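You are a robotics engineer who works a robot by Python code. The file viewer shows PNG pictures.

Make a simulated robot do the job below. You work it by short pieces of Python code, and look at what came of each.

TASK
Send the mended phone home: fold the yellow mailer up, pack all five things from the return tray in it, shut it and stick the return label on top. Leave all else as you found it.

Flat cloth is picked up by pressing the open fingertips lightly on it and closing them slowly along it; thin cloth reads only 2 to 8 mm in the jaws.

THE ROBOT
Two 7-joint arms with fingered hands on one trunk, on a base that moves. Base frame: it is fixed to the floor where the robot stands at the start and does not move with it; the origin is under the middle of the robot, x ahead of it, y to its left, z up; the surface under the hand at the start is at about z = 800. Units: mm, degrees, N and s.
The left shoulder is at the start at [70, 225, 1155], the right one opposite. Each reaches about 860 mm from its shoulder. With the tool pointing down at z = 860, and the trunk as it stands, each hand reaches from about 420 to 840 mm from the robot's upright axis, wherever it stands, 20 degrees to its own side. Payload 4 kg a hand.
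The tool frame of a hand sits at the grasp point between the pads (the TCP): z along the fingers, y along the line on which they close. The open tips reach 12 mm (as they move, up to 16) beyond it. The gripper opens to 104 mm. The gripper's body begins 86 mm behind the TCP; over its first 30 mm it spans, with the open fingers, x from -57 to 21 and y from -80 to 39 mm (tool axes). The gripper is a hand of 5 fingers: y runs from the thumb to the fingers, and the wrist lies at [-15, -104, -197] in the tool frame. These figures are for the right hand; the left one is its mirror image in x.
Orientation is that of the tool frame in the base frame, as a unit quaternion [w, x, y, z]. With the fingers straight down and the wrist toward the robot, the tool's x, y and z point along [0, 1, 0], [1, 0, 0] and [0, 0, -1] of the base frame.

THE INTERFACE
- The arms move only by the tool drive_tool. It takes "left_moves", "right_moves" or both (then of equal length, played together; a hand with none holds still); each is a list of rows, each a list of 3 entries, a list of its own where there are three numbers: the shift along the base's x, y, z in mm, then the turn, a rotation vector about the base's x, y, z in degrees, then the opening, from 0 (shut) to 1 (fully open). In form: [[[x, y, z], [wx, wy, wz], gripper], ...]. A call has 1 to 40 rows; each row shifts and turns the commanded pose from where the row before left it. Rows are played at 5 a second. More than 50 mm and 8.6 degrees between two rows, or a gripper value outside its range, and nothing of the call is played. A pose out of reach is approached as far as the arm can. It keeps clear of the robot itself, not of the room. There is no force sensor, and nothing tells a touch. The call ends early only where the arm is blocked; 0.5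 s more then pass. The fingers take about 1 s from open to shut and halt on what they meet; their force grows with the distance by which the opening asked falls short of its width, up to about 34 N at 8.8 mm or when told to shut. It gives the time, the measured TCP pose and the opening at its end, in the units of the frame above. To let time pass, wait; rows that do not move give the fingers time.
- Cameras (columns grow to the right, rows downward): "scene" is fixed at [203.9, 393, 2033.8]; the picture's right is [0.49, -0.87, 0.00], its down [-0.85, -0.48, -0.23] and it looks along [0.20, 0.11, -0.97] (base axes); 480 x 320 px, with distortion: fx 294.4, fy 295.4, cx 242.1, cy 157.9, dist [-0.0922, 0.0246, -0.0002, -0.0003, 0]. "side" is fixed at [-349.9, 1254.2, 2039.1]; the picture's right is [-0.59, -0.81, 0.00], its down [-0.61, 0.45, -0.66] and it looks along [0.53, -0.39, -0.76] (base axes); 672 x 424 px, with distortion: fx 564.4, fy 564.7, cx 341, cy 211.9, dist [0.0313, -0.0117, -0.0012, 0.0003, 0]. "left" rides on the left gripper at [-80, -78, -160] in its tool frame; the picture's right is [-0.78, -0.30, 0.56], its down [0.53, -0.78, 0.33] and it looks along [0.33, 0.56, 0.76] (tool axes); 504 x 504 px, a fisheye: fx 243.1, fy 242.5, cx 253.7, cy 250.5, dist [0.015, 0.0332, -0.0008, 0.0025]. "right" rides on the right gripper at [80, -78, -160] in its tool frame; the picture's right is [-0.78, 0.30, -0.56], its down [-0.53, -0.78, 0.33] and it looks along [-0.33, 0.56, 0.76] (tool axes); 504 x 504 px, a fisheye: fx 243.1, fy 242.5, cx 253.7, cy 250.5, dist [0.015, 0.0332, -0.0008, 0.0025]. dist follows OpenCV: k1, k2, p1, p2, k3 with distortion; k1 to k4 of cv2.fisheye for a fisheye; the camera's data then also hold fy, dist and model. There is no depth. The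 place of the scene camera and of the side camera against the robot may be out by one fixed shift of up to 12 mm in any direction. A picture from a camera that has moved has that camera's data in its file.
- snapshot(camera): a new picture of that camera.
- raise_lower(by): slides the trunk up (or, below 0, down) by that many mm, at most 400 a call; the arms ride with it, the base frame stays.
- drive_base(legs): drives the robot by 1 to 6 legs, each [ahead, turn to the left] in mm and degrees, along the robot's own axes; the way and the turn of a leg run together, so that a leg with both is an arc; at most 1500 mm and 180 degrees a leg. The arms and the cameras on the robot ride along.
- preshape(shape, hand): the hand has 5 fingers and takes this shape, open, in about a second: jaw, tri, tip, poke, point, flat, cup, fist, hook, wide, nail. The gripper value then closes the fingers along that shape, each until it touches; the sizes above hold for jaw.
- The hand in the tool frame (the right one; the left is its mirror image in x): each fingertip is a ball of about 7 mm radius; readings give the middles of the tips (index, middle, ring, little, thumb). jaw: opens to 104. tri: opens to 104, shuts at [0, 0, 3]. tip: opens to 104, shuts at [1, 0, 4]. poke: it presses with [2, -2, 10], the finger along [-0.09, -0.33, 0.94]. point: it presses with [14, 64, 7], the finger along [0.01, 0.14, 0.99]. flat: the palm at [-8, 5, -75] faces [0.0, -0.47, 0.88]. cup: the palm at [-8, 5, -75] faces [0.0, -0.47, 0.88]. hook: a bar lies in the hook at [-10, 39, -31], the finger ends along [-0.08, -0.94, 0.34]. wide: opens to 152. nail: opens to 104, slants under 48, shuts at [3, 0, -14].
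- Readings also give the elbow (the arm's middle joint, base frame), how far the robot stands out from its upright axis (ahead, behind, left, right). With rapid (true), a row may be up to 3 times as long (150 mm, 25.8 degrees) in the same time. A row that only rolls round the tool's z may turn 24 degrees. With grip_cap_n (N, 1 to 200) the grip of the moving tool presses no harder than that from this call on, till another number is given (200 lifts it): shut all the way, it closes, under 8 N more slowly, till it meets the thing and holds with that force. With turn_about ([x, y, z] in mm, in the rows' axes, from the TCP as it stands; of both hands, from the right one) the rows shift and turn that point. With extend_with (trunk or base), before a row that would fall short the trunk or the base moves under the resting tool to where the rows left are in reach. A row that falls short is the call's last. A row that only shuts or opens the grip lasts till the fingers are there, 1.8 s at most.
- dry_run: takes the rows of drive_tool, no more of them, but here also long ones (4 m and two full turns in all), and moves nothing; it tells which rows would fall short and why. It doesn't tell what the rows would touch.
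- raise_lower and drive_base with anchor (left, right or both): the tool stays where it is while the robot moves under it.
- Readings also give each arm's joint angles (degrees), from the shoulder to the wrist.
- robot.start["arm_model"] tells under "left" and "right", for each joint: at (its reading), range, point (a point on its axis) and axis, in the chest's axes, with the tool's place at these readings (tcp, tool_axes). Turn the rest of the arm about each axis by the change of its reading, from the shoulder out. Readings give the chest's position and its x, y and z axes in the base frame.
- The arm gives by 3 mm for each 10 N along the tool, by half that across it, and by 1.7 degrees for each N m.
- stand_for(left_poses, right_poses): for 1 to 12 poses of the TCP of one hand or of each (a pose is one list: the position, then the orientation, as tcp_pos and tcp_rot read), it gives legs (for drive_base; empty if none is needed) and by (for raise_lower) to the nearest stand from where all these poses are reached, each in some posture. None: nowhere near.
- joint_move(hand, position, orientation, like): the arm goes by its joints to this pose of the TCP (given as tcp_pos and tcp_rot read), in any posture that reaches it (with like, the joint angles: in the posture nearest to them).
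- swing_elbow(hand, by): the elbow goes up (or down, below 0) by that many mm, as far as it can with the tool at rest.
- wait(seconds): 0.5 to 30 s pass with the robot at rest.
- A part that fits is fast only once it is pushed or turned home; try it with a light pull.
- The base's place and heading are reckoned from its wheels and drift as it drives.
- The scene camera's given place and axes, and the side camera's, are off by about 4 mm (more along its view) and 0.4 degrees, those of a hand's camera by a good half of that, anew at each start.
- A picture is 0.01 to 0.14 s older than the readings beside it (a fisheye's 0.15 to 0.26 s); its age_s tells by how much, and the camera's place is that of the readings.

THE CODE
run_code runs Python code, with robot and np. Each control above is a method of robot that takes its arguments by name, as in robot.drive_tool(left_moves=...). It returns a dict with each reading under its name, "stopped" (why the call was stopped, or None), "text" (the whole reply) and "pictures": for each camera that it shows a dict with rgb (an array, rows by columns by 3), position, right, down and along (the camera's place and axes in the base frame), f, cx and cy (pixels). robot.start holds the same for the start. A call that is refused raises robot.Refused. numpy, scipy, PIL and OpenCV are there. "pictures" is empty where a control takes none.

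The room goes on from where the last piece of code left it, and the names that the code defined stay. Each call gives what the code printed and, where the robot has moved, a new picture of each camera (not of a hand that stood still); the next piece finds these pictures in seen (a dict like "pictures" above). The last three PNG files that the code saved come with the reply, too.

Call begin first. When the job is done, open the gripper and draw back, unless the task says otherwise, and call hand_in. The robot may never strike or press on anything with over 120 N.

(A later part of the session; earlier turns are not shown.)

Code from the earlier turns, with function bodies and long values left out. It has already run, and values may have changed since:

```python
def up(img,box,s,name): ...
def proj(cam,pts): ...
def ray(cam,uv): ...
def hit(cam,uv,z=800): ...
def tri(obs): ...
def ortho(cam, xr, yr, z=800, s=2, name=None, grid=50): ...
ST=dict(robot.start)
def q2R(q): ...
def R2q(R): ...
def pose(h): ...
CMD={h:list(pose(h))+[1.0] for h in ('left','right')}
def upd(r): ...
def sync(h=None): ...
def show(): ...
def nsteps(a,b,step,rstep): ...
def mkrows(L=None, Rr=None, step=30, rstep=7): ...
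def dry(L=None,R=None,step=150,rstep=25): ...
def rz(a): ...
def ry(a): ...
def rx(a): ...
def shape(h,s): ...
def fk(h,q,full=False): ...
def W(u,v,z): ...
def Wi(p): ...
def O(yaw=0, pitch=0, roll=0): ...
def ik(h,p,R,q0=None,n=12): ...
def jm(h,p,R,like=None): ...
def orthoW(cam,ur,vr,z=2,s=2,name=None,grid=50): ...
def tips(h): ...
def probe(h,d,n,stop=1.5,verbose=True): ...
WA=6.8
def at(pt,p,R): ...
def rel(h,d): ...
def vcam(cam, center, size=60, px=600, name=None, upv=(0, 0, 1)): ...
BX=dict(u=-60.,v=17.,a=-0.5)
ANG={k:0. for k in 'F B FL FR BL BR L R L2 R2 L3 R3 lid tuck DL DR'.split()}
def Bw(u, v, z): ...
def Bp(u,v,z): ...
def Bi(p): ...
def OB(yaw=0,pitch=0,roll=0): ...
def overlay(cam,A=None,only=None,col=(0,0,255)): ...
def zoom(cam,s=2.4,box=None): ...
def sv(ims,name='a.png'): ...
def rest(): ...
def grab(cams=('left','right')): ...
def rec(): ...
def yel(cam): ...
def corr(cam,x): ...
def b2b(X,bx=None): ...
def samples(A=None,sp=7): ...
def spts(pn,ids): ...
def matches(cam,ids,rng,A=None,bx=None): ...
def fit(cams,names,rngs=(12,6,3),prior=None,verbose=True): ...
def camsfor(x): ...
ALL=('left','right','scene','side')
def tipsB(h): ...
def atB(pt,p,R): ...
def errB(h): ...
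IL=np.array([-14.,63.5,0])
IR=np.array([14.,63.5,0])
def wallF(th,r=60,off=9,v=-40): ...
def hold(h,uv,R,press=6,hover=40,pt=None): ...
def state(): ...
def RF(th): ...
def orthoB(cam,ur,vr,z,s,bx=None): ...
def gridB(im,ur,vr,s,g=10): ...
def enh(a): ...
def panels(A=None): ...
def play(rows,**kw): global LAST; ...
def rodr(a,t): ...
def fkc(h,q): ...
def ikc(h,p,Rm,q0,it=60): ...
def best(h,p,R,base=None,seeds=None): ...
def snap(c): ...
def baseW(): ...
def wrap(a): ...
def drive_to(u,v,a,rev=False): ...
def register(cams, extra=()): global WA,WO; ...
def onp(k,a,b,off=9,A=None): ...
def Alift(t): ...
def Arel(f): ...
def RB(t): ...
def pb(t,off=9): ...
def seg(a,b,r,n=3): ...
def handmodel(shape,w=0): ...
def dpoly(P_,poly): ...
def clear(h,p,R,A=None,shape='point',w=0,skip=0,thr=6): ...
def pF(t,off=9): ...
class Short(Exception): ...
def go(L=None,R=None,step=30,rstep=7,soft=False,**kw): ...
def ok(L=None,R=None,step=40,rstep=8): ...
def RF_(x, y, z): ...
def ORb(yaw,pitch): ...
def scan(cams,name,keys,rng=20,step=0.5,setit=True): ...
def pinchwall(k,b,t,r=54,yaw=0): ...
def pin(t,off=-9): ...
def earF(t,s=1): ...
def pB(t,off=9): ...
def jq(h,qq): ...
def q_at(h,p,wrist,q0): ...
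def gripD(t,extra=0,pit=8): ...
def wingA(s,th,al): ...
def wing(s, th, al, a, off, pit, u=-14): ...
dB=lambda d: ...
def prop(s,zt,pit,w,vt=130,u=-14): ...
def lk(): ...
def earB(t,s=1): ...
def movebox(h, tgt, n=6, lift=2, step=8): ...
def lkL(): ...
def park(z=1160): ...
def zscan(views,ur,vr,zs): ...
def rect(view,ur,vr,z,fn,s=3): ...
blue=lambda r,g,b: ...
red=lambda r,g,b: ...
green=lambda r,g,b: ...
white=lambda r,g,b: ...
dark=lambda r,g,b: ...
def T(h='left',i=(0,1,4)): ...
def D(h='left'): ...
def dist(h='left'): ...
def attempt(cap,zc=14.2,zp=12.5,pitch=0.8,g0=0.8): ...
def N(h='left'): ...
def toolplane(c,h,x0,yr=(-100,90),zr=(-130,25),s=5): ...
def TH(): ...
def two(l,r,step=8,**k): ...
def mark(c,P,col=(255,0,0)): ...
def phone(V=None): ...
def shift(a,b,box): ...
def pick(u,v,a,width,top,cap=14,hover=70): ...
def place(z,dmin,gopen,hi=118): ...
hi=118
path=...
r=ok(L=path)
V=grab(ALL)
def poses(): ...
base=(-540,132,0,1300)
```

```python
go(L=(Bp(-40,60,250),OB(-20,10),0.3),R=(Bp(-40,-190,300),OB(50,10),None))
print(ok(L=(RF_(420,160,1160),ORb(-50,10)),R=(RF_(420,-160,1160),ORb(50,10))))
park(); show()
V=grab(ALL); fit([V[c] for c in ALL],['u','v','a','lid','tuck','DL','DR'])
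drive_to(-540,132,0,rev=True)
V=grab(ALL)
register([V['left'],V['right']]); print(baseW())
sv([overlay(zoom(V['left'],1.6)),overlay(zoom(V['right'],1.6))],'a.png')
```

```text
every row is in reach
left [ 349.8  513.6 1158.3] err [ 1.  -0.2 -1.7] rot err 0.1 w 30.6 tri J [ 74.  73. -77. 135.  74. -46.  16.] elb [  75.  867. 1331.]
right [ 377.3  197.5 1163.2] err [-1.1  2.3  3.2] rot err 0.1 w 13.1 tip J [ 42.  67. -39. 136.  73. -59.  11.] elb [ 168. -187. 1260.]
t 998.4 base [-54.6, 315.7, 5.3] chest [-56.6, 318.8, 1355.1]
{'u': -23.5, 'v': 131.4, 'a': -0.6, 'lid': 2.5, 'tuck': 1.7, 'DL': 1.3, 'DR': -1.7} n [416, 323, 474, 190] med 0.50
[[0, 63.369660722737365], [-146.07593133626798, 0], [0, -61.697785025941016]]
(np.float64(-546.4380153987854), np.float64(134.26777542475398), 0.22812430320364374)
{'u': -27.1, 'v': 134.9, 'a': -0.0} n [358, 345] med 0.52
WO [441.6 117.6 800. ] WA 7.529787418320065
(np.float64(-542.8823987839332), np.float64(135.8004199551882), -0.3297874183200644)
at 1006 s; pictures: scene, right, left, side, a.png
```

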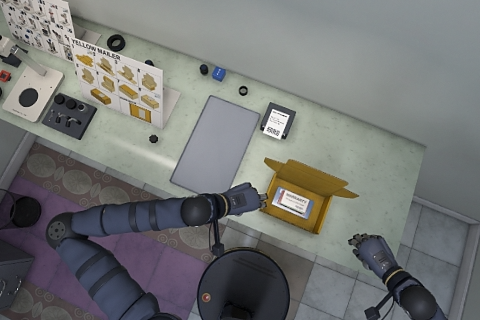

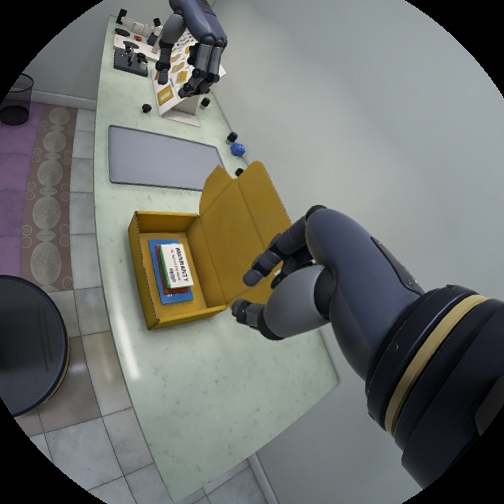

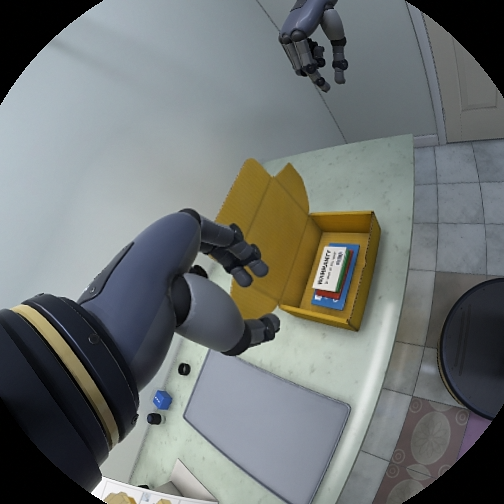

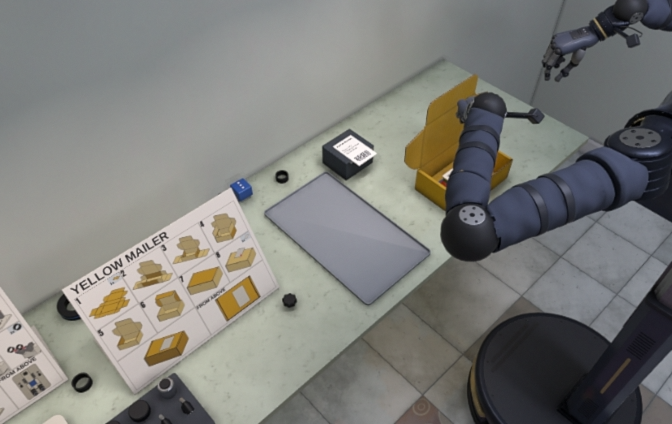

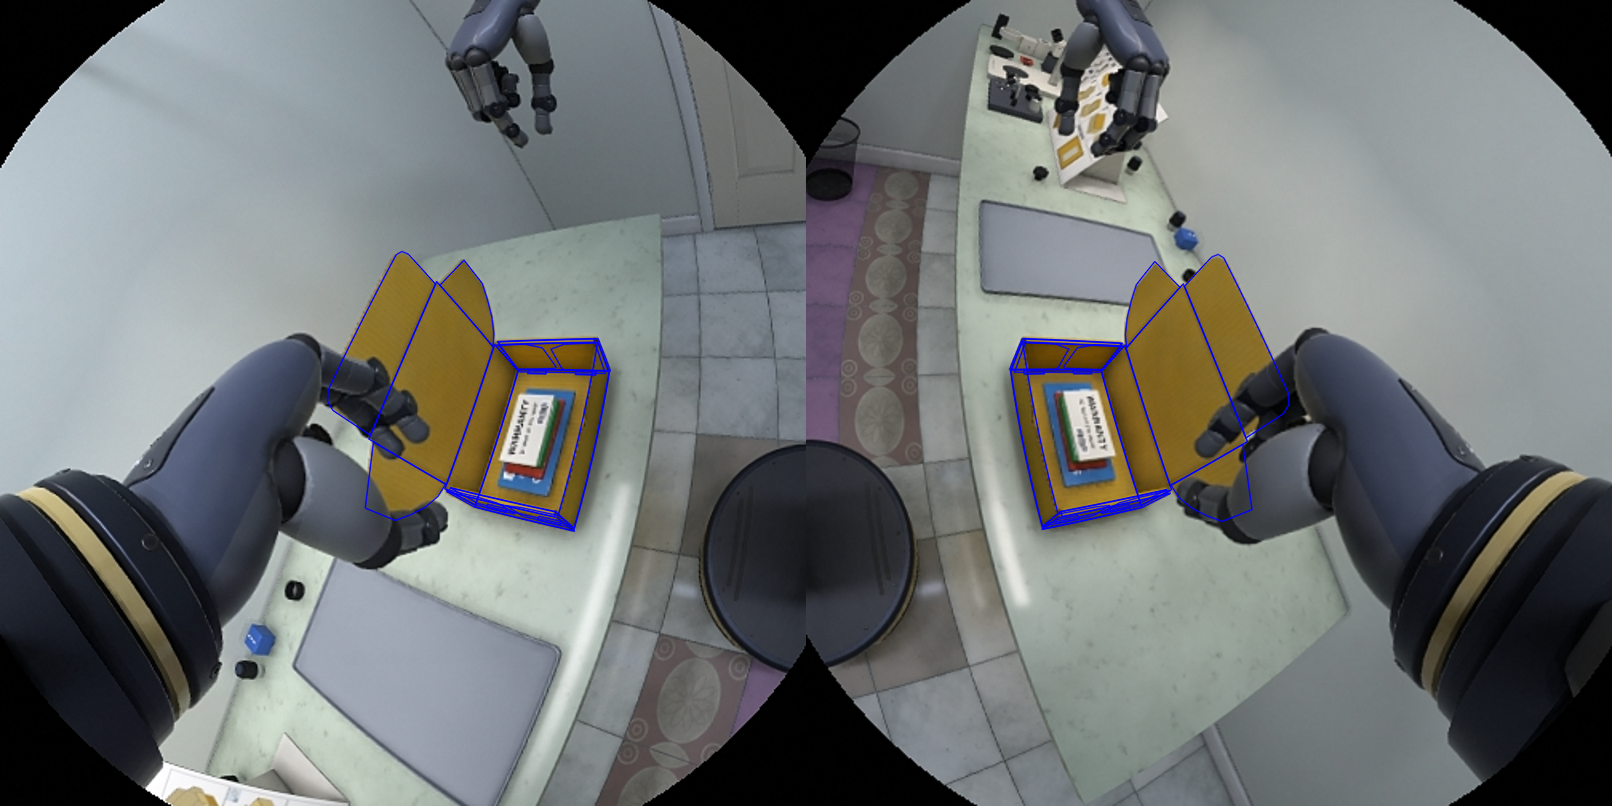

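```python
upd(robot.raise_lower(by=-45)); sync()
shape('left','point'); shape('right','point')
print(ST['left_fingertips'][0],ST['right_fingertips'][0])
RS=OB(-30,10,80); RP=OB(-35,15)
LID=9
sup=onp('lid',112,0,-9,{'lid':LID}); print(sup)
pathR=[(atB(IR,(-10,-90,250),OB(25,15,20)),OB(25,15,20),None),(atB(IR,(0,-30,205),OB(-15,10,65)),OB(-15,10,65),None),(atB(IR,sup-np.array([25,0,0]),RS),RS,None),(atB(IR,sup,RS),RS,None)]
print(ok(R=pathR))
for p,R,_ in pathR: print(clear('right',p,R,thr=15))
pathL=[(atB(IL,(20,40,345),RP),RP,None),(atB(IL,(112,5,345),RP),RP,None),(atB(IL,(108,5,292),RP),RP,None)]
def tk(ph,a=60): return onp('tuck',a,4,9,{'tuck':ph,'lid':LID})
arc=[(atB(IL,tk(ph),RP),RP,None) for ph in range(0,116,10)]
print(ok(L=pathL+arc))
for p,R,_ in pathL: print(clear('left',p,R,thr=15))
for ph in (0,20,50,80,110): print(ph,tk(ph).round(0),clear('left',atB(IL,tk(ph),RP),RP,{'tuck':ph,'lid':LID},skip=1,thr=8))
```

```text
[-14.2, 62.5, 0.2] [14.1, 64.1, 0.1]
[ 64.8   0.  191.1]
every row is in reach
{}
{}
{}
{'lid': (12, [14, 64, 0])}
every row is in reach
{}
{}
{'tuck': (-4, [9, 29, -30])}
0 [ 74.   4. 294.] {'tuck': (-4, [-13, 60, -14])}
20 [ 53.   4. 291.] {'tuck': (1, [-13, 60, -14])}
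50 [ 26.   4. 275.] {'tuck': (7, [-13, 60, -14])}
80 [ 11.   4. 247.] {}
110 [ 12.   4. 216.] {}
at 1011 s; pictures: scene, right, left, side
```

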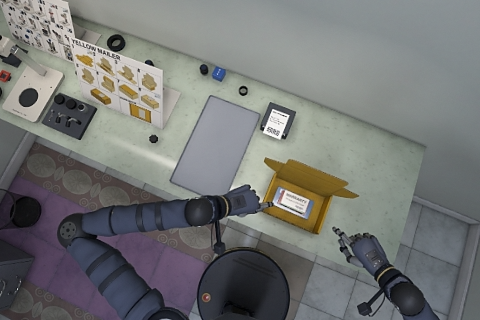

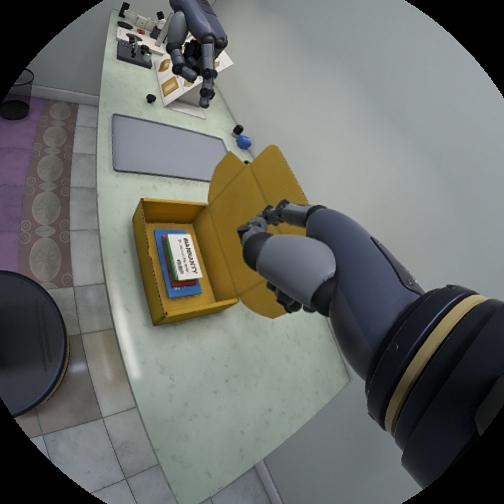

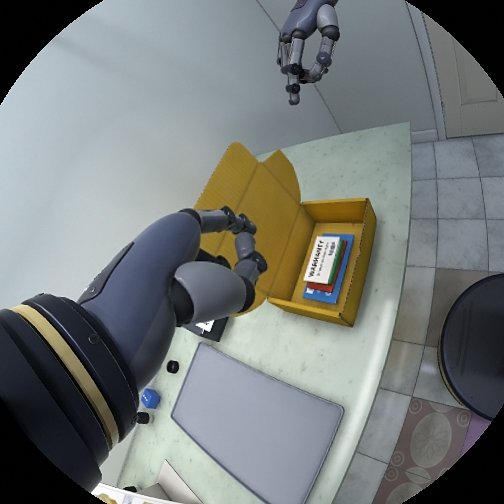

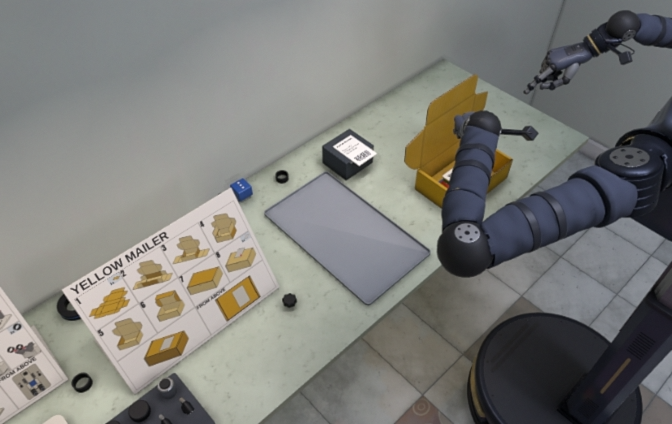

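```python
def RPf(ph): return OB(-35,np.interp(ph,[0,50],[-3,15]))
R0=RPf(0)
pathL=[(atB(IL,(20,40,345),R0),R0,None),(atB(IL,(104,5,345),R0),R0,None),(atB(IL,(102,5,295),R0),R0,None)]
print([clear('left',p,R,thr=15) for p,R,_ in pathL], ok(L=pathL+[(atB(IL,tk(ph),RPf(ph)),RPf(ph),None) for ph in range(0,116,10)]))
go(R=pathR); go(L=pathL)
state()
go(L=[(atB(IL,tk(ph),RPf(ph)),RPf(ph),None) for ph in (0,10,20,30,40)],step=8)
state()
V=grab(ALL); ANG['lid']=LID; ANG['tuck']=38
fit([V[c] for c in ALL],['u','v','a','lid','tuck'])
sv([overlay(zoom(V['side'],4,(380,50,540,240))),overlay(zoom(V['right'],1.5))],'a.png')
```

```text
[{}, {}, {'tuck': (4, [-13, 60, -14])}] every row is in reach
L [-0.9 -0.8 -1.1] [ 99.9   4.7 293.7] R [ 1.6  0.2 -0.5] [ 65.4   0.5 189.6]
L [ 0.9 -2.7 -0.1] [ 35.4   1.2 282. ] R [-0.7 -0.1 -1.8] [ 62.8   1.2 187.4]
{'u': 1.5, 'v': 129.5, 'a': -0.8, 'lid': 20.9, 'tuck': 20.3} n [230, 140, 479, 155] med 1.05
at 1021 s; pictures: scene, right, left, side, a.png
```

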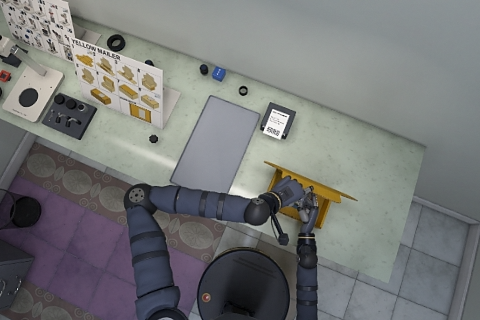

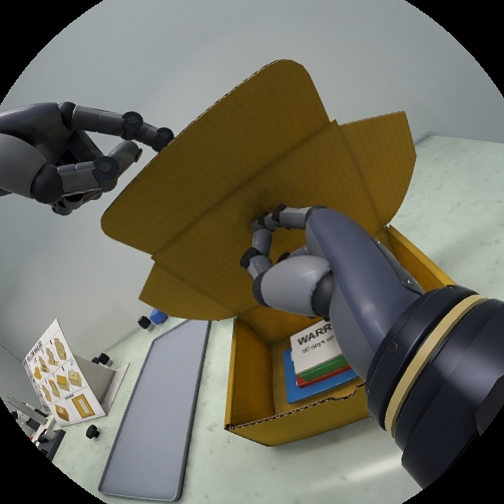

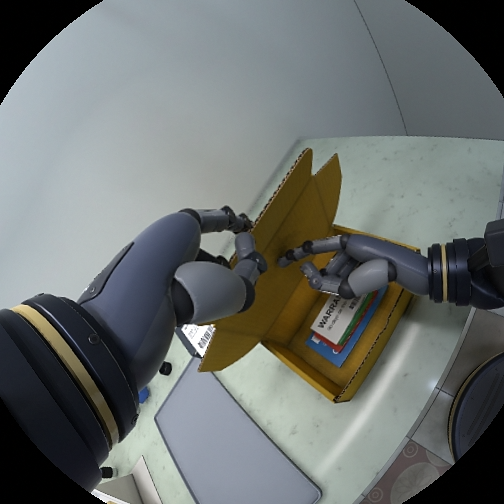

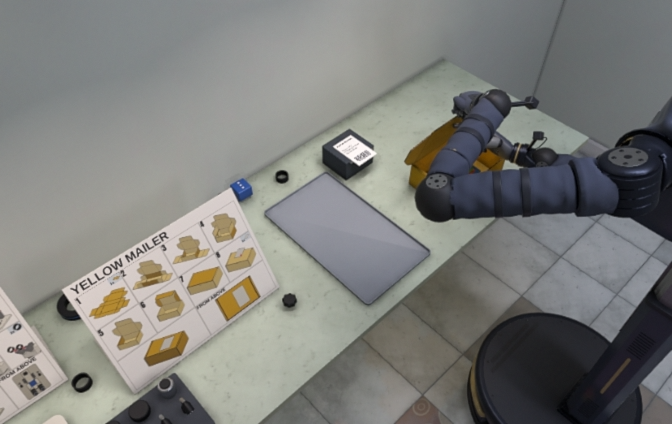

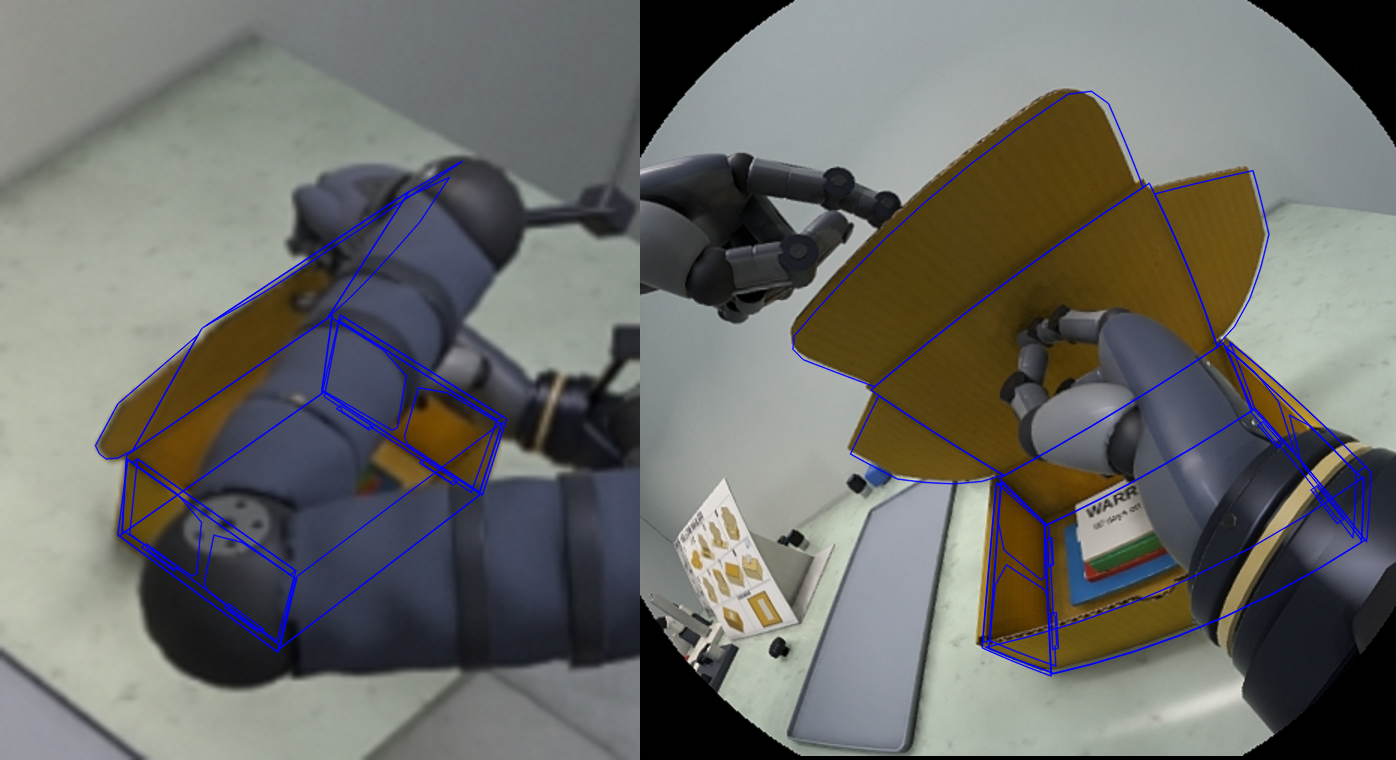

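```python
go(L=[(atB(IL,(40,4,310),RPf(30)),RPf(30),None),(atB(IL,(40,4,345),RPf(30)),RPf(30),None)],step=8)
go(R=(CMD['right'][0]+rz(WA).apply([-25,0,0]),))
V=grab(ALL); ANG['lid']=14; ANG['tuck']=11
fit([V[c] for c in ALL],['u','v','a','lid','tuck'],rngs=(25,12,6,3))
fit([V[c] for c in ALL],['u','v','a','lid','tuck','DL','DR'],rngs=(6,3))
sv([overlay(zoom(V['left'],1.5)),overlay(zoom(V['right'],1.5))],'a.png')
for o in ((-30,10,80),(-32,8,92),(-32,5,100)):
    R=OB(*o); out=[]
    for ph in (50,60,70,80,90,100,110):
        for a in range(146,80,-2):
            c=clear('right',atB(IR,onp('lid',a,0,-9,{'lid':6}),R),R,{'lid':6,'tuck':ph},thr=4)
            if 'tuck' not in c: break
        out.append((ph,a))
    p=atB(IR,onp('lid',130,0,-9,{'lid':6}),R)
    print(o,out,[(round(x[0]),x[1].round(0).tolist()) for x in best('right',p,R,seeds=[ST['right_joint angles']])])
```

```text
{'u': 3.6, 'v': 131.1, 'a': -0.6, 'lid': 6.9, 'tuck': 4.1} n [266, 210, 345, 203] med 0.82
{'u': 3.5, 'v': 131.1, 'a': -0.5, 'lid': 7.3, 'tuck': 2.9, 'DL': -0.5, 'DR': -2.6} n [266, 208, 335, 200] med 0.81
(-30, 10, 80) [(50, 142), (60, 142), (70, 142), (80, 140), (90, 134), (100, 122), (110, 108)] [(20, [-1.0, -3.0, -20.0, 95.0, 9.0, -7.0, 64.0])]
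(-32, 8, 92) [(50, 142), (60, 142), (70, 142), (80, 140), (90, 138), (100, 126), (110, 112)] [(23, [1.0, -0.0, -25.0, 87.0, 28.0, 9.0, 57.0])]
(-32, 5, 100) [(50, 142), (60, 142), (70, 142), (80, 140), (90, 138), (100, 126), (110, 112)] [(26, [4.0, 3.0, -31.0, 82.0, 35.0, 19.0, 61.0])]
at 1026 s; pictures: scene, right, left, side, a.png
```

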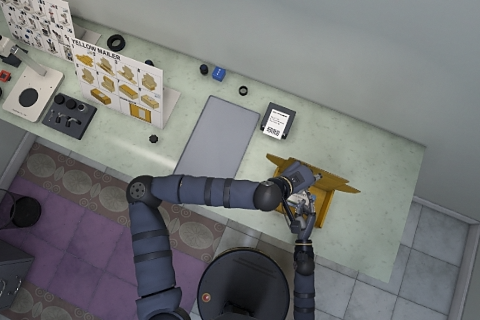

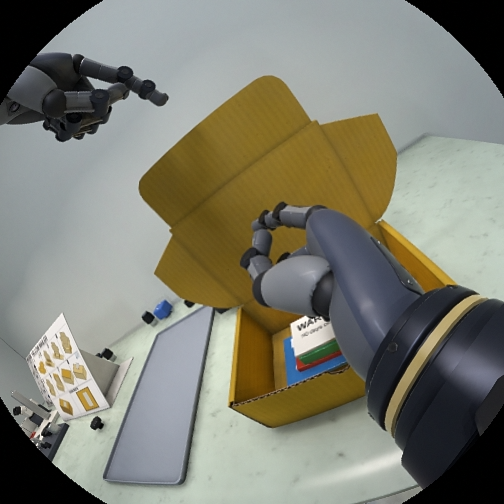

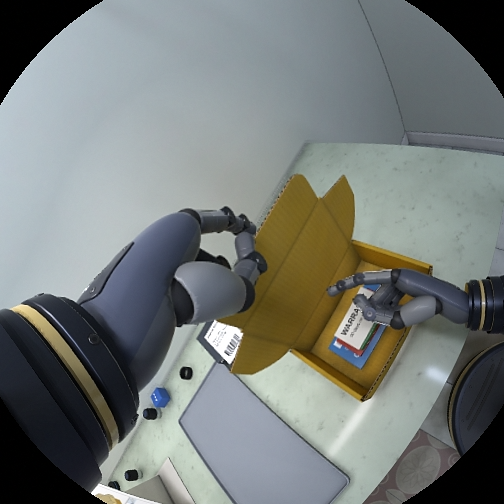

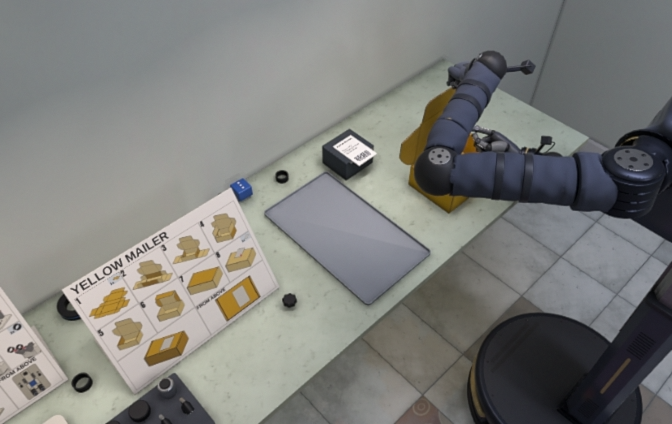

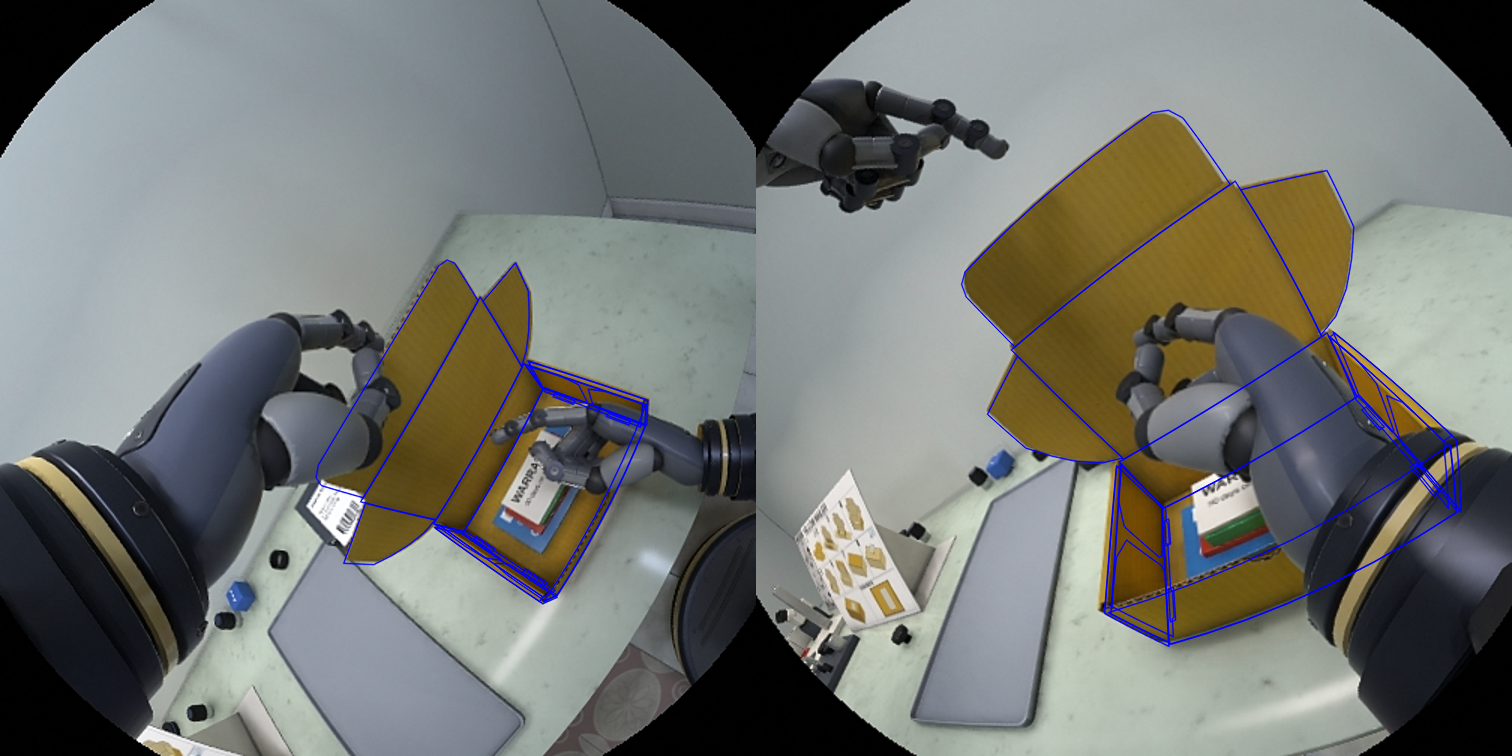

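```python
RS=OB(-32,8,92); LID=7
def supP(a,off=-9): return (atB(IR,onp('lid',a,0,off,{'lid':LID}),RS),RS,None)
def RPf(ph): return OB(-35,np.interp(ph,[0,60],[-10,10]))
def aa(ph): return np.interp(ph,[0,30,55,110],[58,46,38,36])
def pushP(ph,off=9): return (atB(IL,onp('tuck',aa(ph),2,off,{'tuck':ph,'lid':LID}),RPf(ph)),RPf(ph),None)
R0=RPf(0)
pathL=[(atB(IL,(100,3,345),R0),R0,None),(atB(IL,(99,3,295),R0),R0,None)]
print([clear('left',p,R,thr=10) for p,R,_ in pathL],[clear('left',*pushP(ph)[:2],{'tuck':ph},skip=1,thr=4) for ph in (3,15,30,45,60,90,110)])
r=ok(L=pathL+[pushP(ph) for ph in range(5,116,10)]); print(r); assert r.startswith('every')
go(R=[supP(141,-30),supP(141,-10)],step=12); go(L=pathL)
state()
go(L=[pushP(ph) for ph in (5,15,25,35,45,55)],step=6)
state()
V=grab(ALL); ANG['tuck']=48
fit([V[c] for c in ALL],['u','v','a','lid','tuck'],rngs=(20,12,6,3))
sv([overlay(zoom(V['left'],1.5)),overlay(zoom(V['right'],1.5))],'a.png')
```

```text
[{}, {}] [{'tuck': (2, [-13, 60, -14])}, {}, {'tuck': (0, [-18, 32, -27])}, {'tuck': (-1, [-18, 32, -27])}, {'tuck': (0, [-19, 19, -24])}, {}, {}]
every row is in reach
L [-0.4 -1.5  1.4] [ 97.1   2.2 296.6] R [-0.3  1.   0.7] [ 66.    0.9 220.8]
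L [-0.1 -5.1 13. ] [ 50.2  -1.8 277.7] R [-2.8  0.9  1.8] [ 64.1   0.4 222.2]
{'u': 3.7, 'v': 132.1, 'a': -0.7, 'lid': 8.8, 'tuck': 32.0} n [217, 175, 390, 133] med 0.74
at 1033 s; pictures: scene, right, left, side, a.png
```

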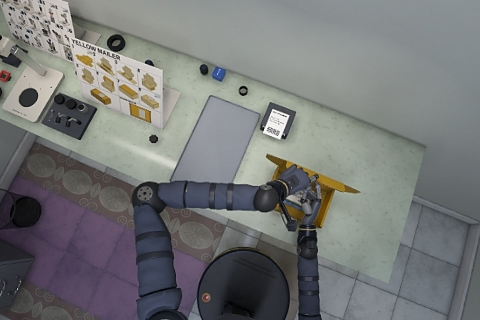

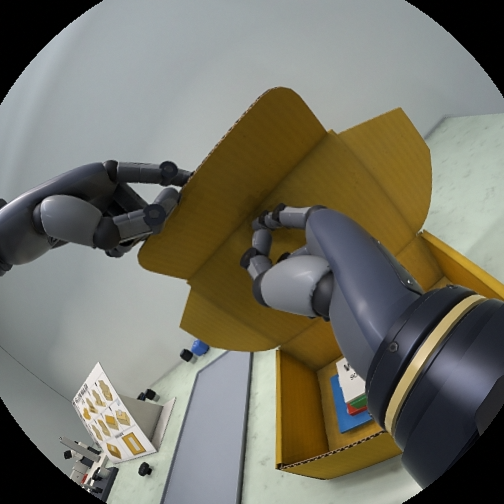

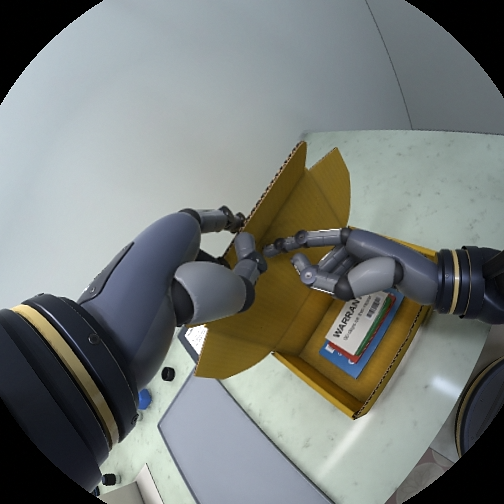

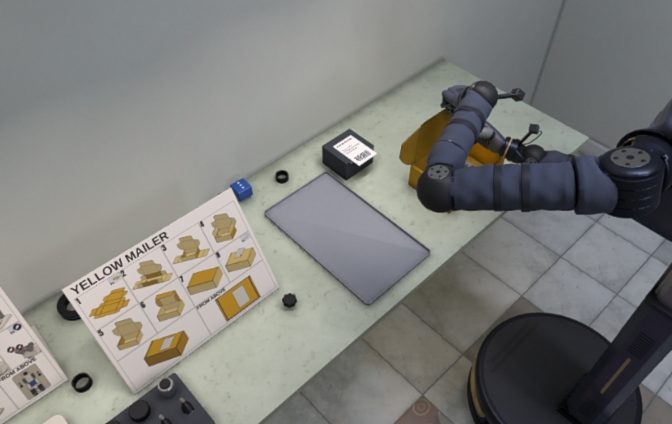

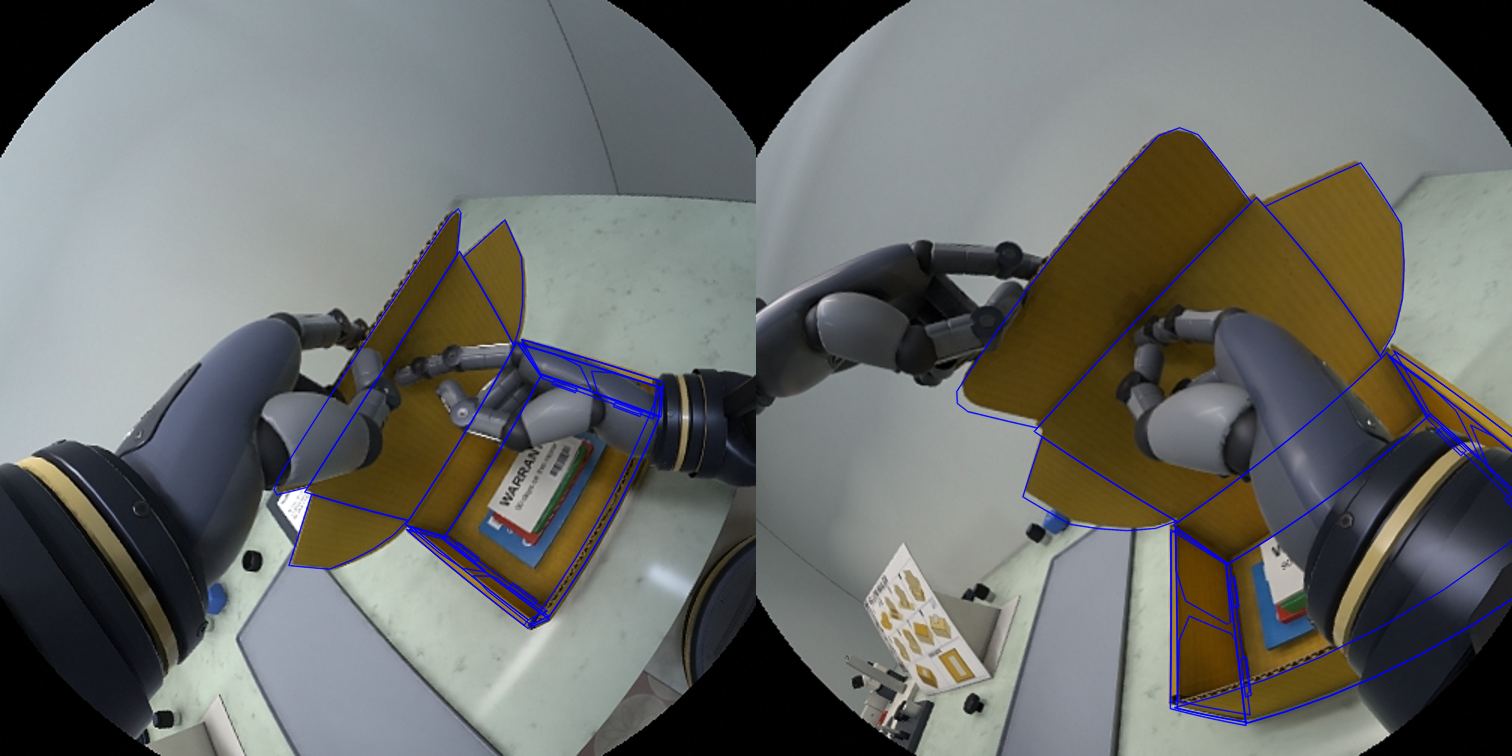

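```python
p=CMD['left'][0]
go(L=(p+np.array([0,0,22]),),step=8); state()
for yaw,pit in ((-35,-10),(-35,-22),(-55,-10),(-55,-20),(-70,-10),(-70,0),(-80,5)):
    R=OB(yaw,pit); out=[]
    for a in (52,46):
        m=99
        for ph in (20,30,40,50,60,75):
            c=clear('left',atB(IL,onp('tuck',a,2,9,{'tuck':ph}),R),R,{'tuck':ph},skip=2,thr=30); m=min(m,c.get('tuck',(30,))[0])
        out.append(m)
    b=[best('left',atB(IL,onp('tuck',50,2,9,{'tuck':ph}),R),R,seeds=[ST['left_joint angles']])[0] for ph in (20,90)]
    print(yaw,pit,out,[(round(x[0]),x[1].round(0).tolist()) for x in b])
```

```text
L [ 1.5 -2.   1.2] [ 38.5   4.4 279.9] R [-0.3  0.3  1.1] [ 62.3   1.5 220.1]
-35 -10 [8, 2] [(39, [79.0, 29.0, -76.0, 95.0, 68.0, -76.0, 29.0]), (41, [73.0, 31.0, -77.0, 103.0, 61.0, -74.0, 35.0])]
-35 -22 [11, 6] [(32, [86.0, 21.0, -81.0, 82.0, 79.0, -83.0, 25.0]), (34, [81.0, 25.0, -82.0, 92.0, 74.0, -81.0, 31.0])]
-55 -10 [6, 1] [(41, [78.0, 28.0, -72.0, 86.0, 78.0, -74.0, -0.0]), (45, [72.0, 32.0, -74.0, 95.0, 73.0, -70.0, 5.0])]
-55 -20 [10, 6] [(33, [84.0, 21.0, -77.0, 77.0, 82.0, -82.0, -1.0]), (36, [79.0, 25.0, -79.0, 88.0, 78.0, -79.0, 5.0])]
-70 -10 [6, 0] [(39, [77.0, 25.0, -70.0, 77.0, 85.0, -76.0, -22.0]), (43, [72.0, 29.0, -72.0, 87.0, 82.0, -72.0, -17.0])]
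-70 0 [-1, -7] [(47, [71.0, 30.0, -65.0, 82.0, 86.0, -68.0, -26.0]), (52, [65.0, 34.0, -68.0, 91.0, 83.0, -63.0, -22.0])]
-80 5 [-10, -10] [(44, [68.0, 27.0, -59.0, 74.0, 93.0, -71.0, -44.0]), (50, [62.0, 32.0, -62.0, 83.0, 91.0, -65.0, -41.0])]
at 1034 s; pictures: scene, right, left, side
```

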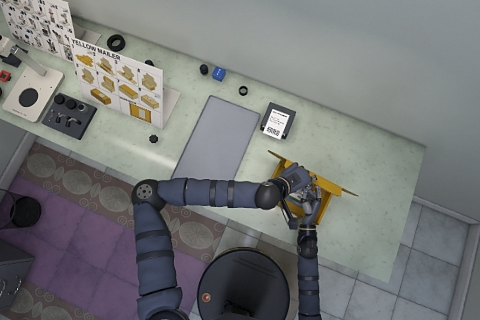

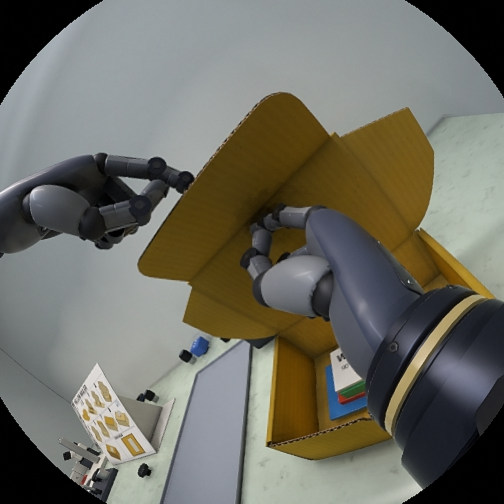

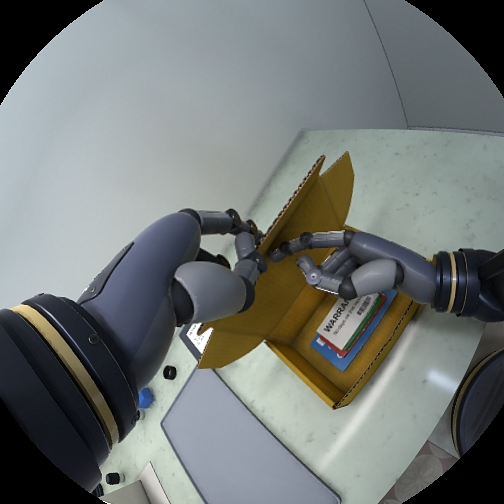

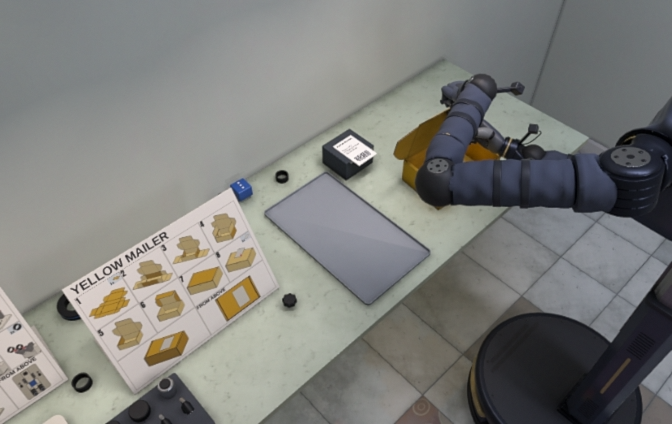

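```python
V=grab(ALL); BX['u']+=12; ANG['lid']=15; ANG['tuck']=30
fit([V[c] for c in ALL],['u','v','a','lid','tuck'],rngs=(30,20,12,6,3))
state()
sv([overlay(zoom(V['left'],1.5)),overlay(zoom(V['right'],1.5))],'a.png')
```

```text
{'u': 22.6, 'v': 138.2, 'a': -6.5, 'lid': 15.3, 'tuck': 25.8} n [194, 193, 354, 154] med 1.08
L [ 0.7 -2.8  0.1] [ 24.6  -3.5 279.9] R [-1.   1.6 -0.1] [ 46.6  -0.8 218.3]
at 1035 s; pictures: scene, right, side, a.png
```

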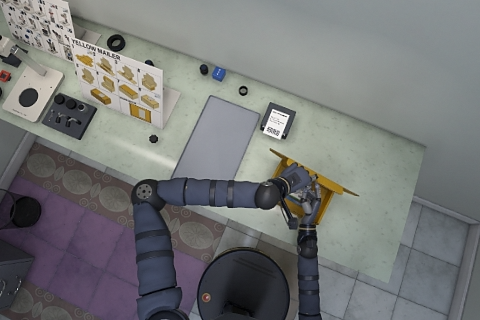

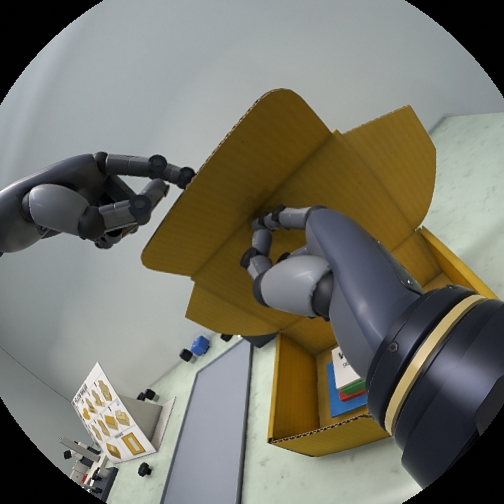

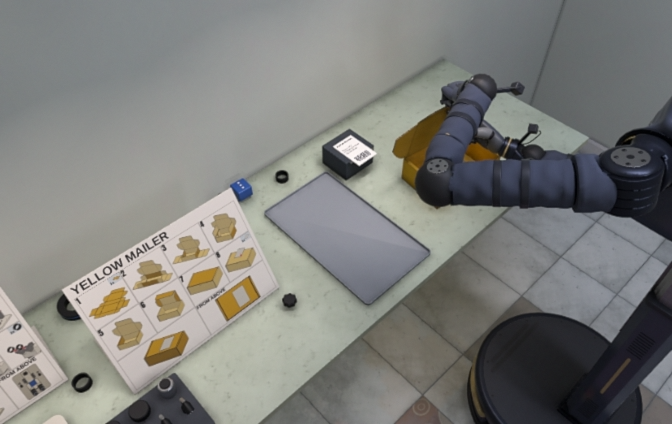

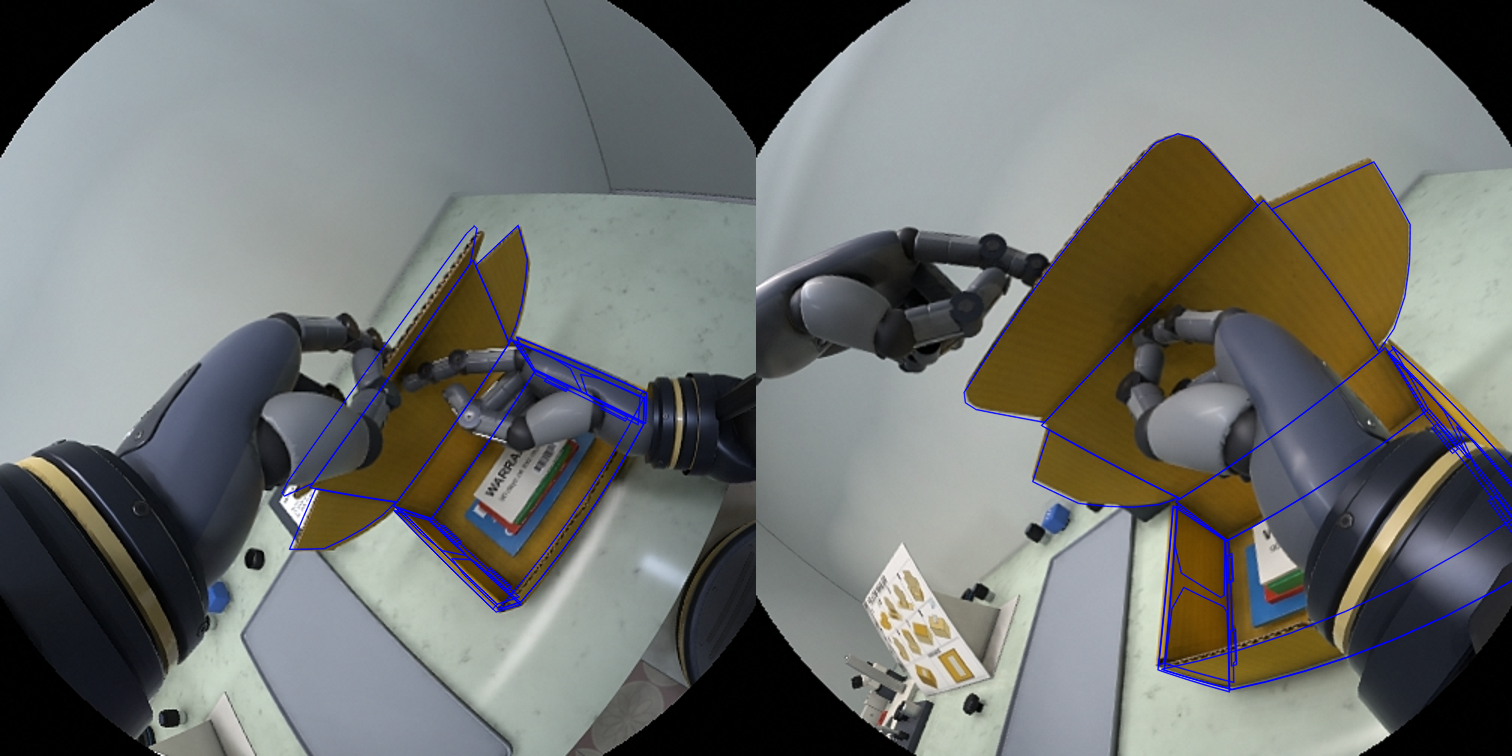

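```python
go(L=(CMD['left'][0]+rz(WA).apply([22,0,18]),),step=6)
go(L=(CMD['left'][0]+np.array([0,0,45]),),step=15)
go(R=(CMD['right'][0]+rz(WA).apply([-8,0,0]),))
V=grab(ALL); ANG['lid']=9; ANG['tuck']=6
fit([V[c] for c in ALL],['u','v','a','lid','tuck'],rngs=(25,12,6,3))
shape('left','jaw'); go(L=(None,None,1.0)); JL=np.array(ST['left_fingertips'][0]); print(ST['left_fingertips'])
LID=6
def RPf(ph): return OB(-28,np.interp(ph,[0,110],[-12,-12]))
def aa(ph): return np.interp(ph,[0,12,30,60,110],[42,38,26,25,27])
def pushP(ph,off=9): return (atB(JL,onp('tuck',aa(ph),0,off,{'tuck':ph,'lid':LID}),RPf(ph)),RPf(ph),None)
for ph in (5,15,30,45,60,90,110):
    p,R,_=pushP(ph); print(ph,Bi(p+R.apply(JL)).round(0),'thumb',Bi(p+R.apply(ST['left_fingertips'][4])).round(0),clear('left',p,R,{'tuck':ph,'lid':LID},shape='jaw',w=102,skip=1,thr=8))
print(ok(L=[pushP(ph) for ph in range(5,116,10)]))
sv([overlay(zoom(V['left'],1.5)),overlay(zoom(V['right'],1.5))],'a.png')
```

```text
{'u': 24.2, 'v': 135.2, 'a': -7.4, 'lid': 7.2, 'tuck': 14.1} n [268, 220, 345, 204] med 0.75
[[-5.4, 58.7, 1.0], [10.4, 57.9, 4.4], [27.7, 59.5, -0.6], [42.6, 55.6, -19.2], [-0.9, -59.5, 1.1]]
5 [ 82.   0. 275.] thumb [-18.  58. 299.] {'tuck': (1, [-6, 57, -9])}
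15 [ 76.  -0. 271.] thumb [-24.  58. 295.] {'tuck': (3, [-6, 57, -9])}
30 [ 72.  -0. 261.] thumb [-28.  58. 285.] {'tuck': (4, [11, 59, 4])}
45 [ 66.  -0. 258.] thumb [-34.  58. 282.] {'tuck': (2, [11, 59, 4])}
60 [ 60.  -0. 253.] thumb [-40.  58. 278.] {'tuck': (0, [11, 59, 4])}
90 [ 52.  -0. 242.] thumb [-48.  58. 266.] {'lid': (4, [28, 59, 0]), 'tuck': (-4, [11, 59, 4])}
110 [ 50.  -0. 232.] thumb [-50.  58. 256.] {'lid': (3, [28, 59, 0]), 'tuck': (-6, [11, 59, 4])}
every row is in reach
at 1042 s; pictures: scene, right, left, side, a.png
```

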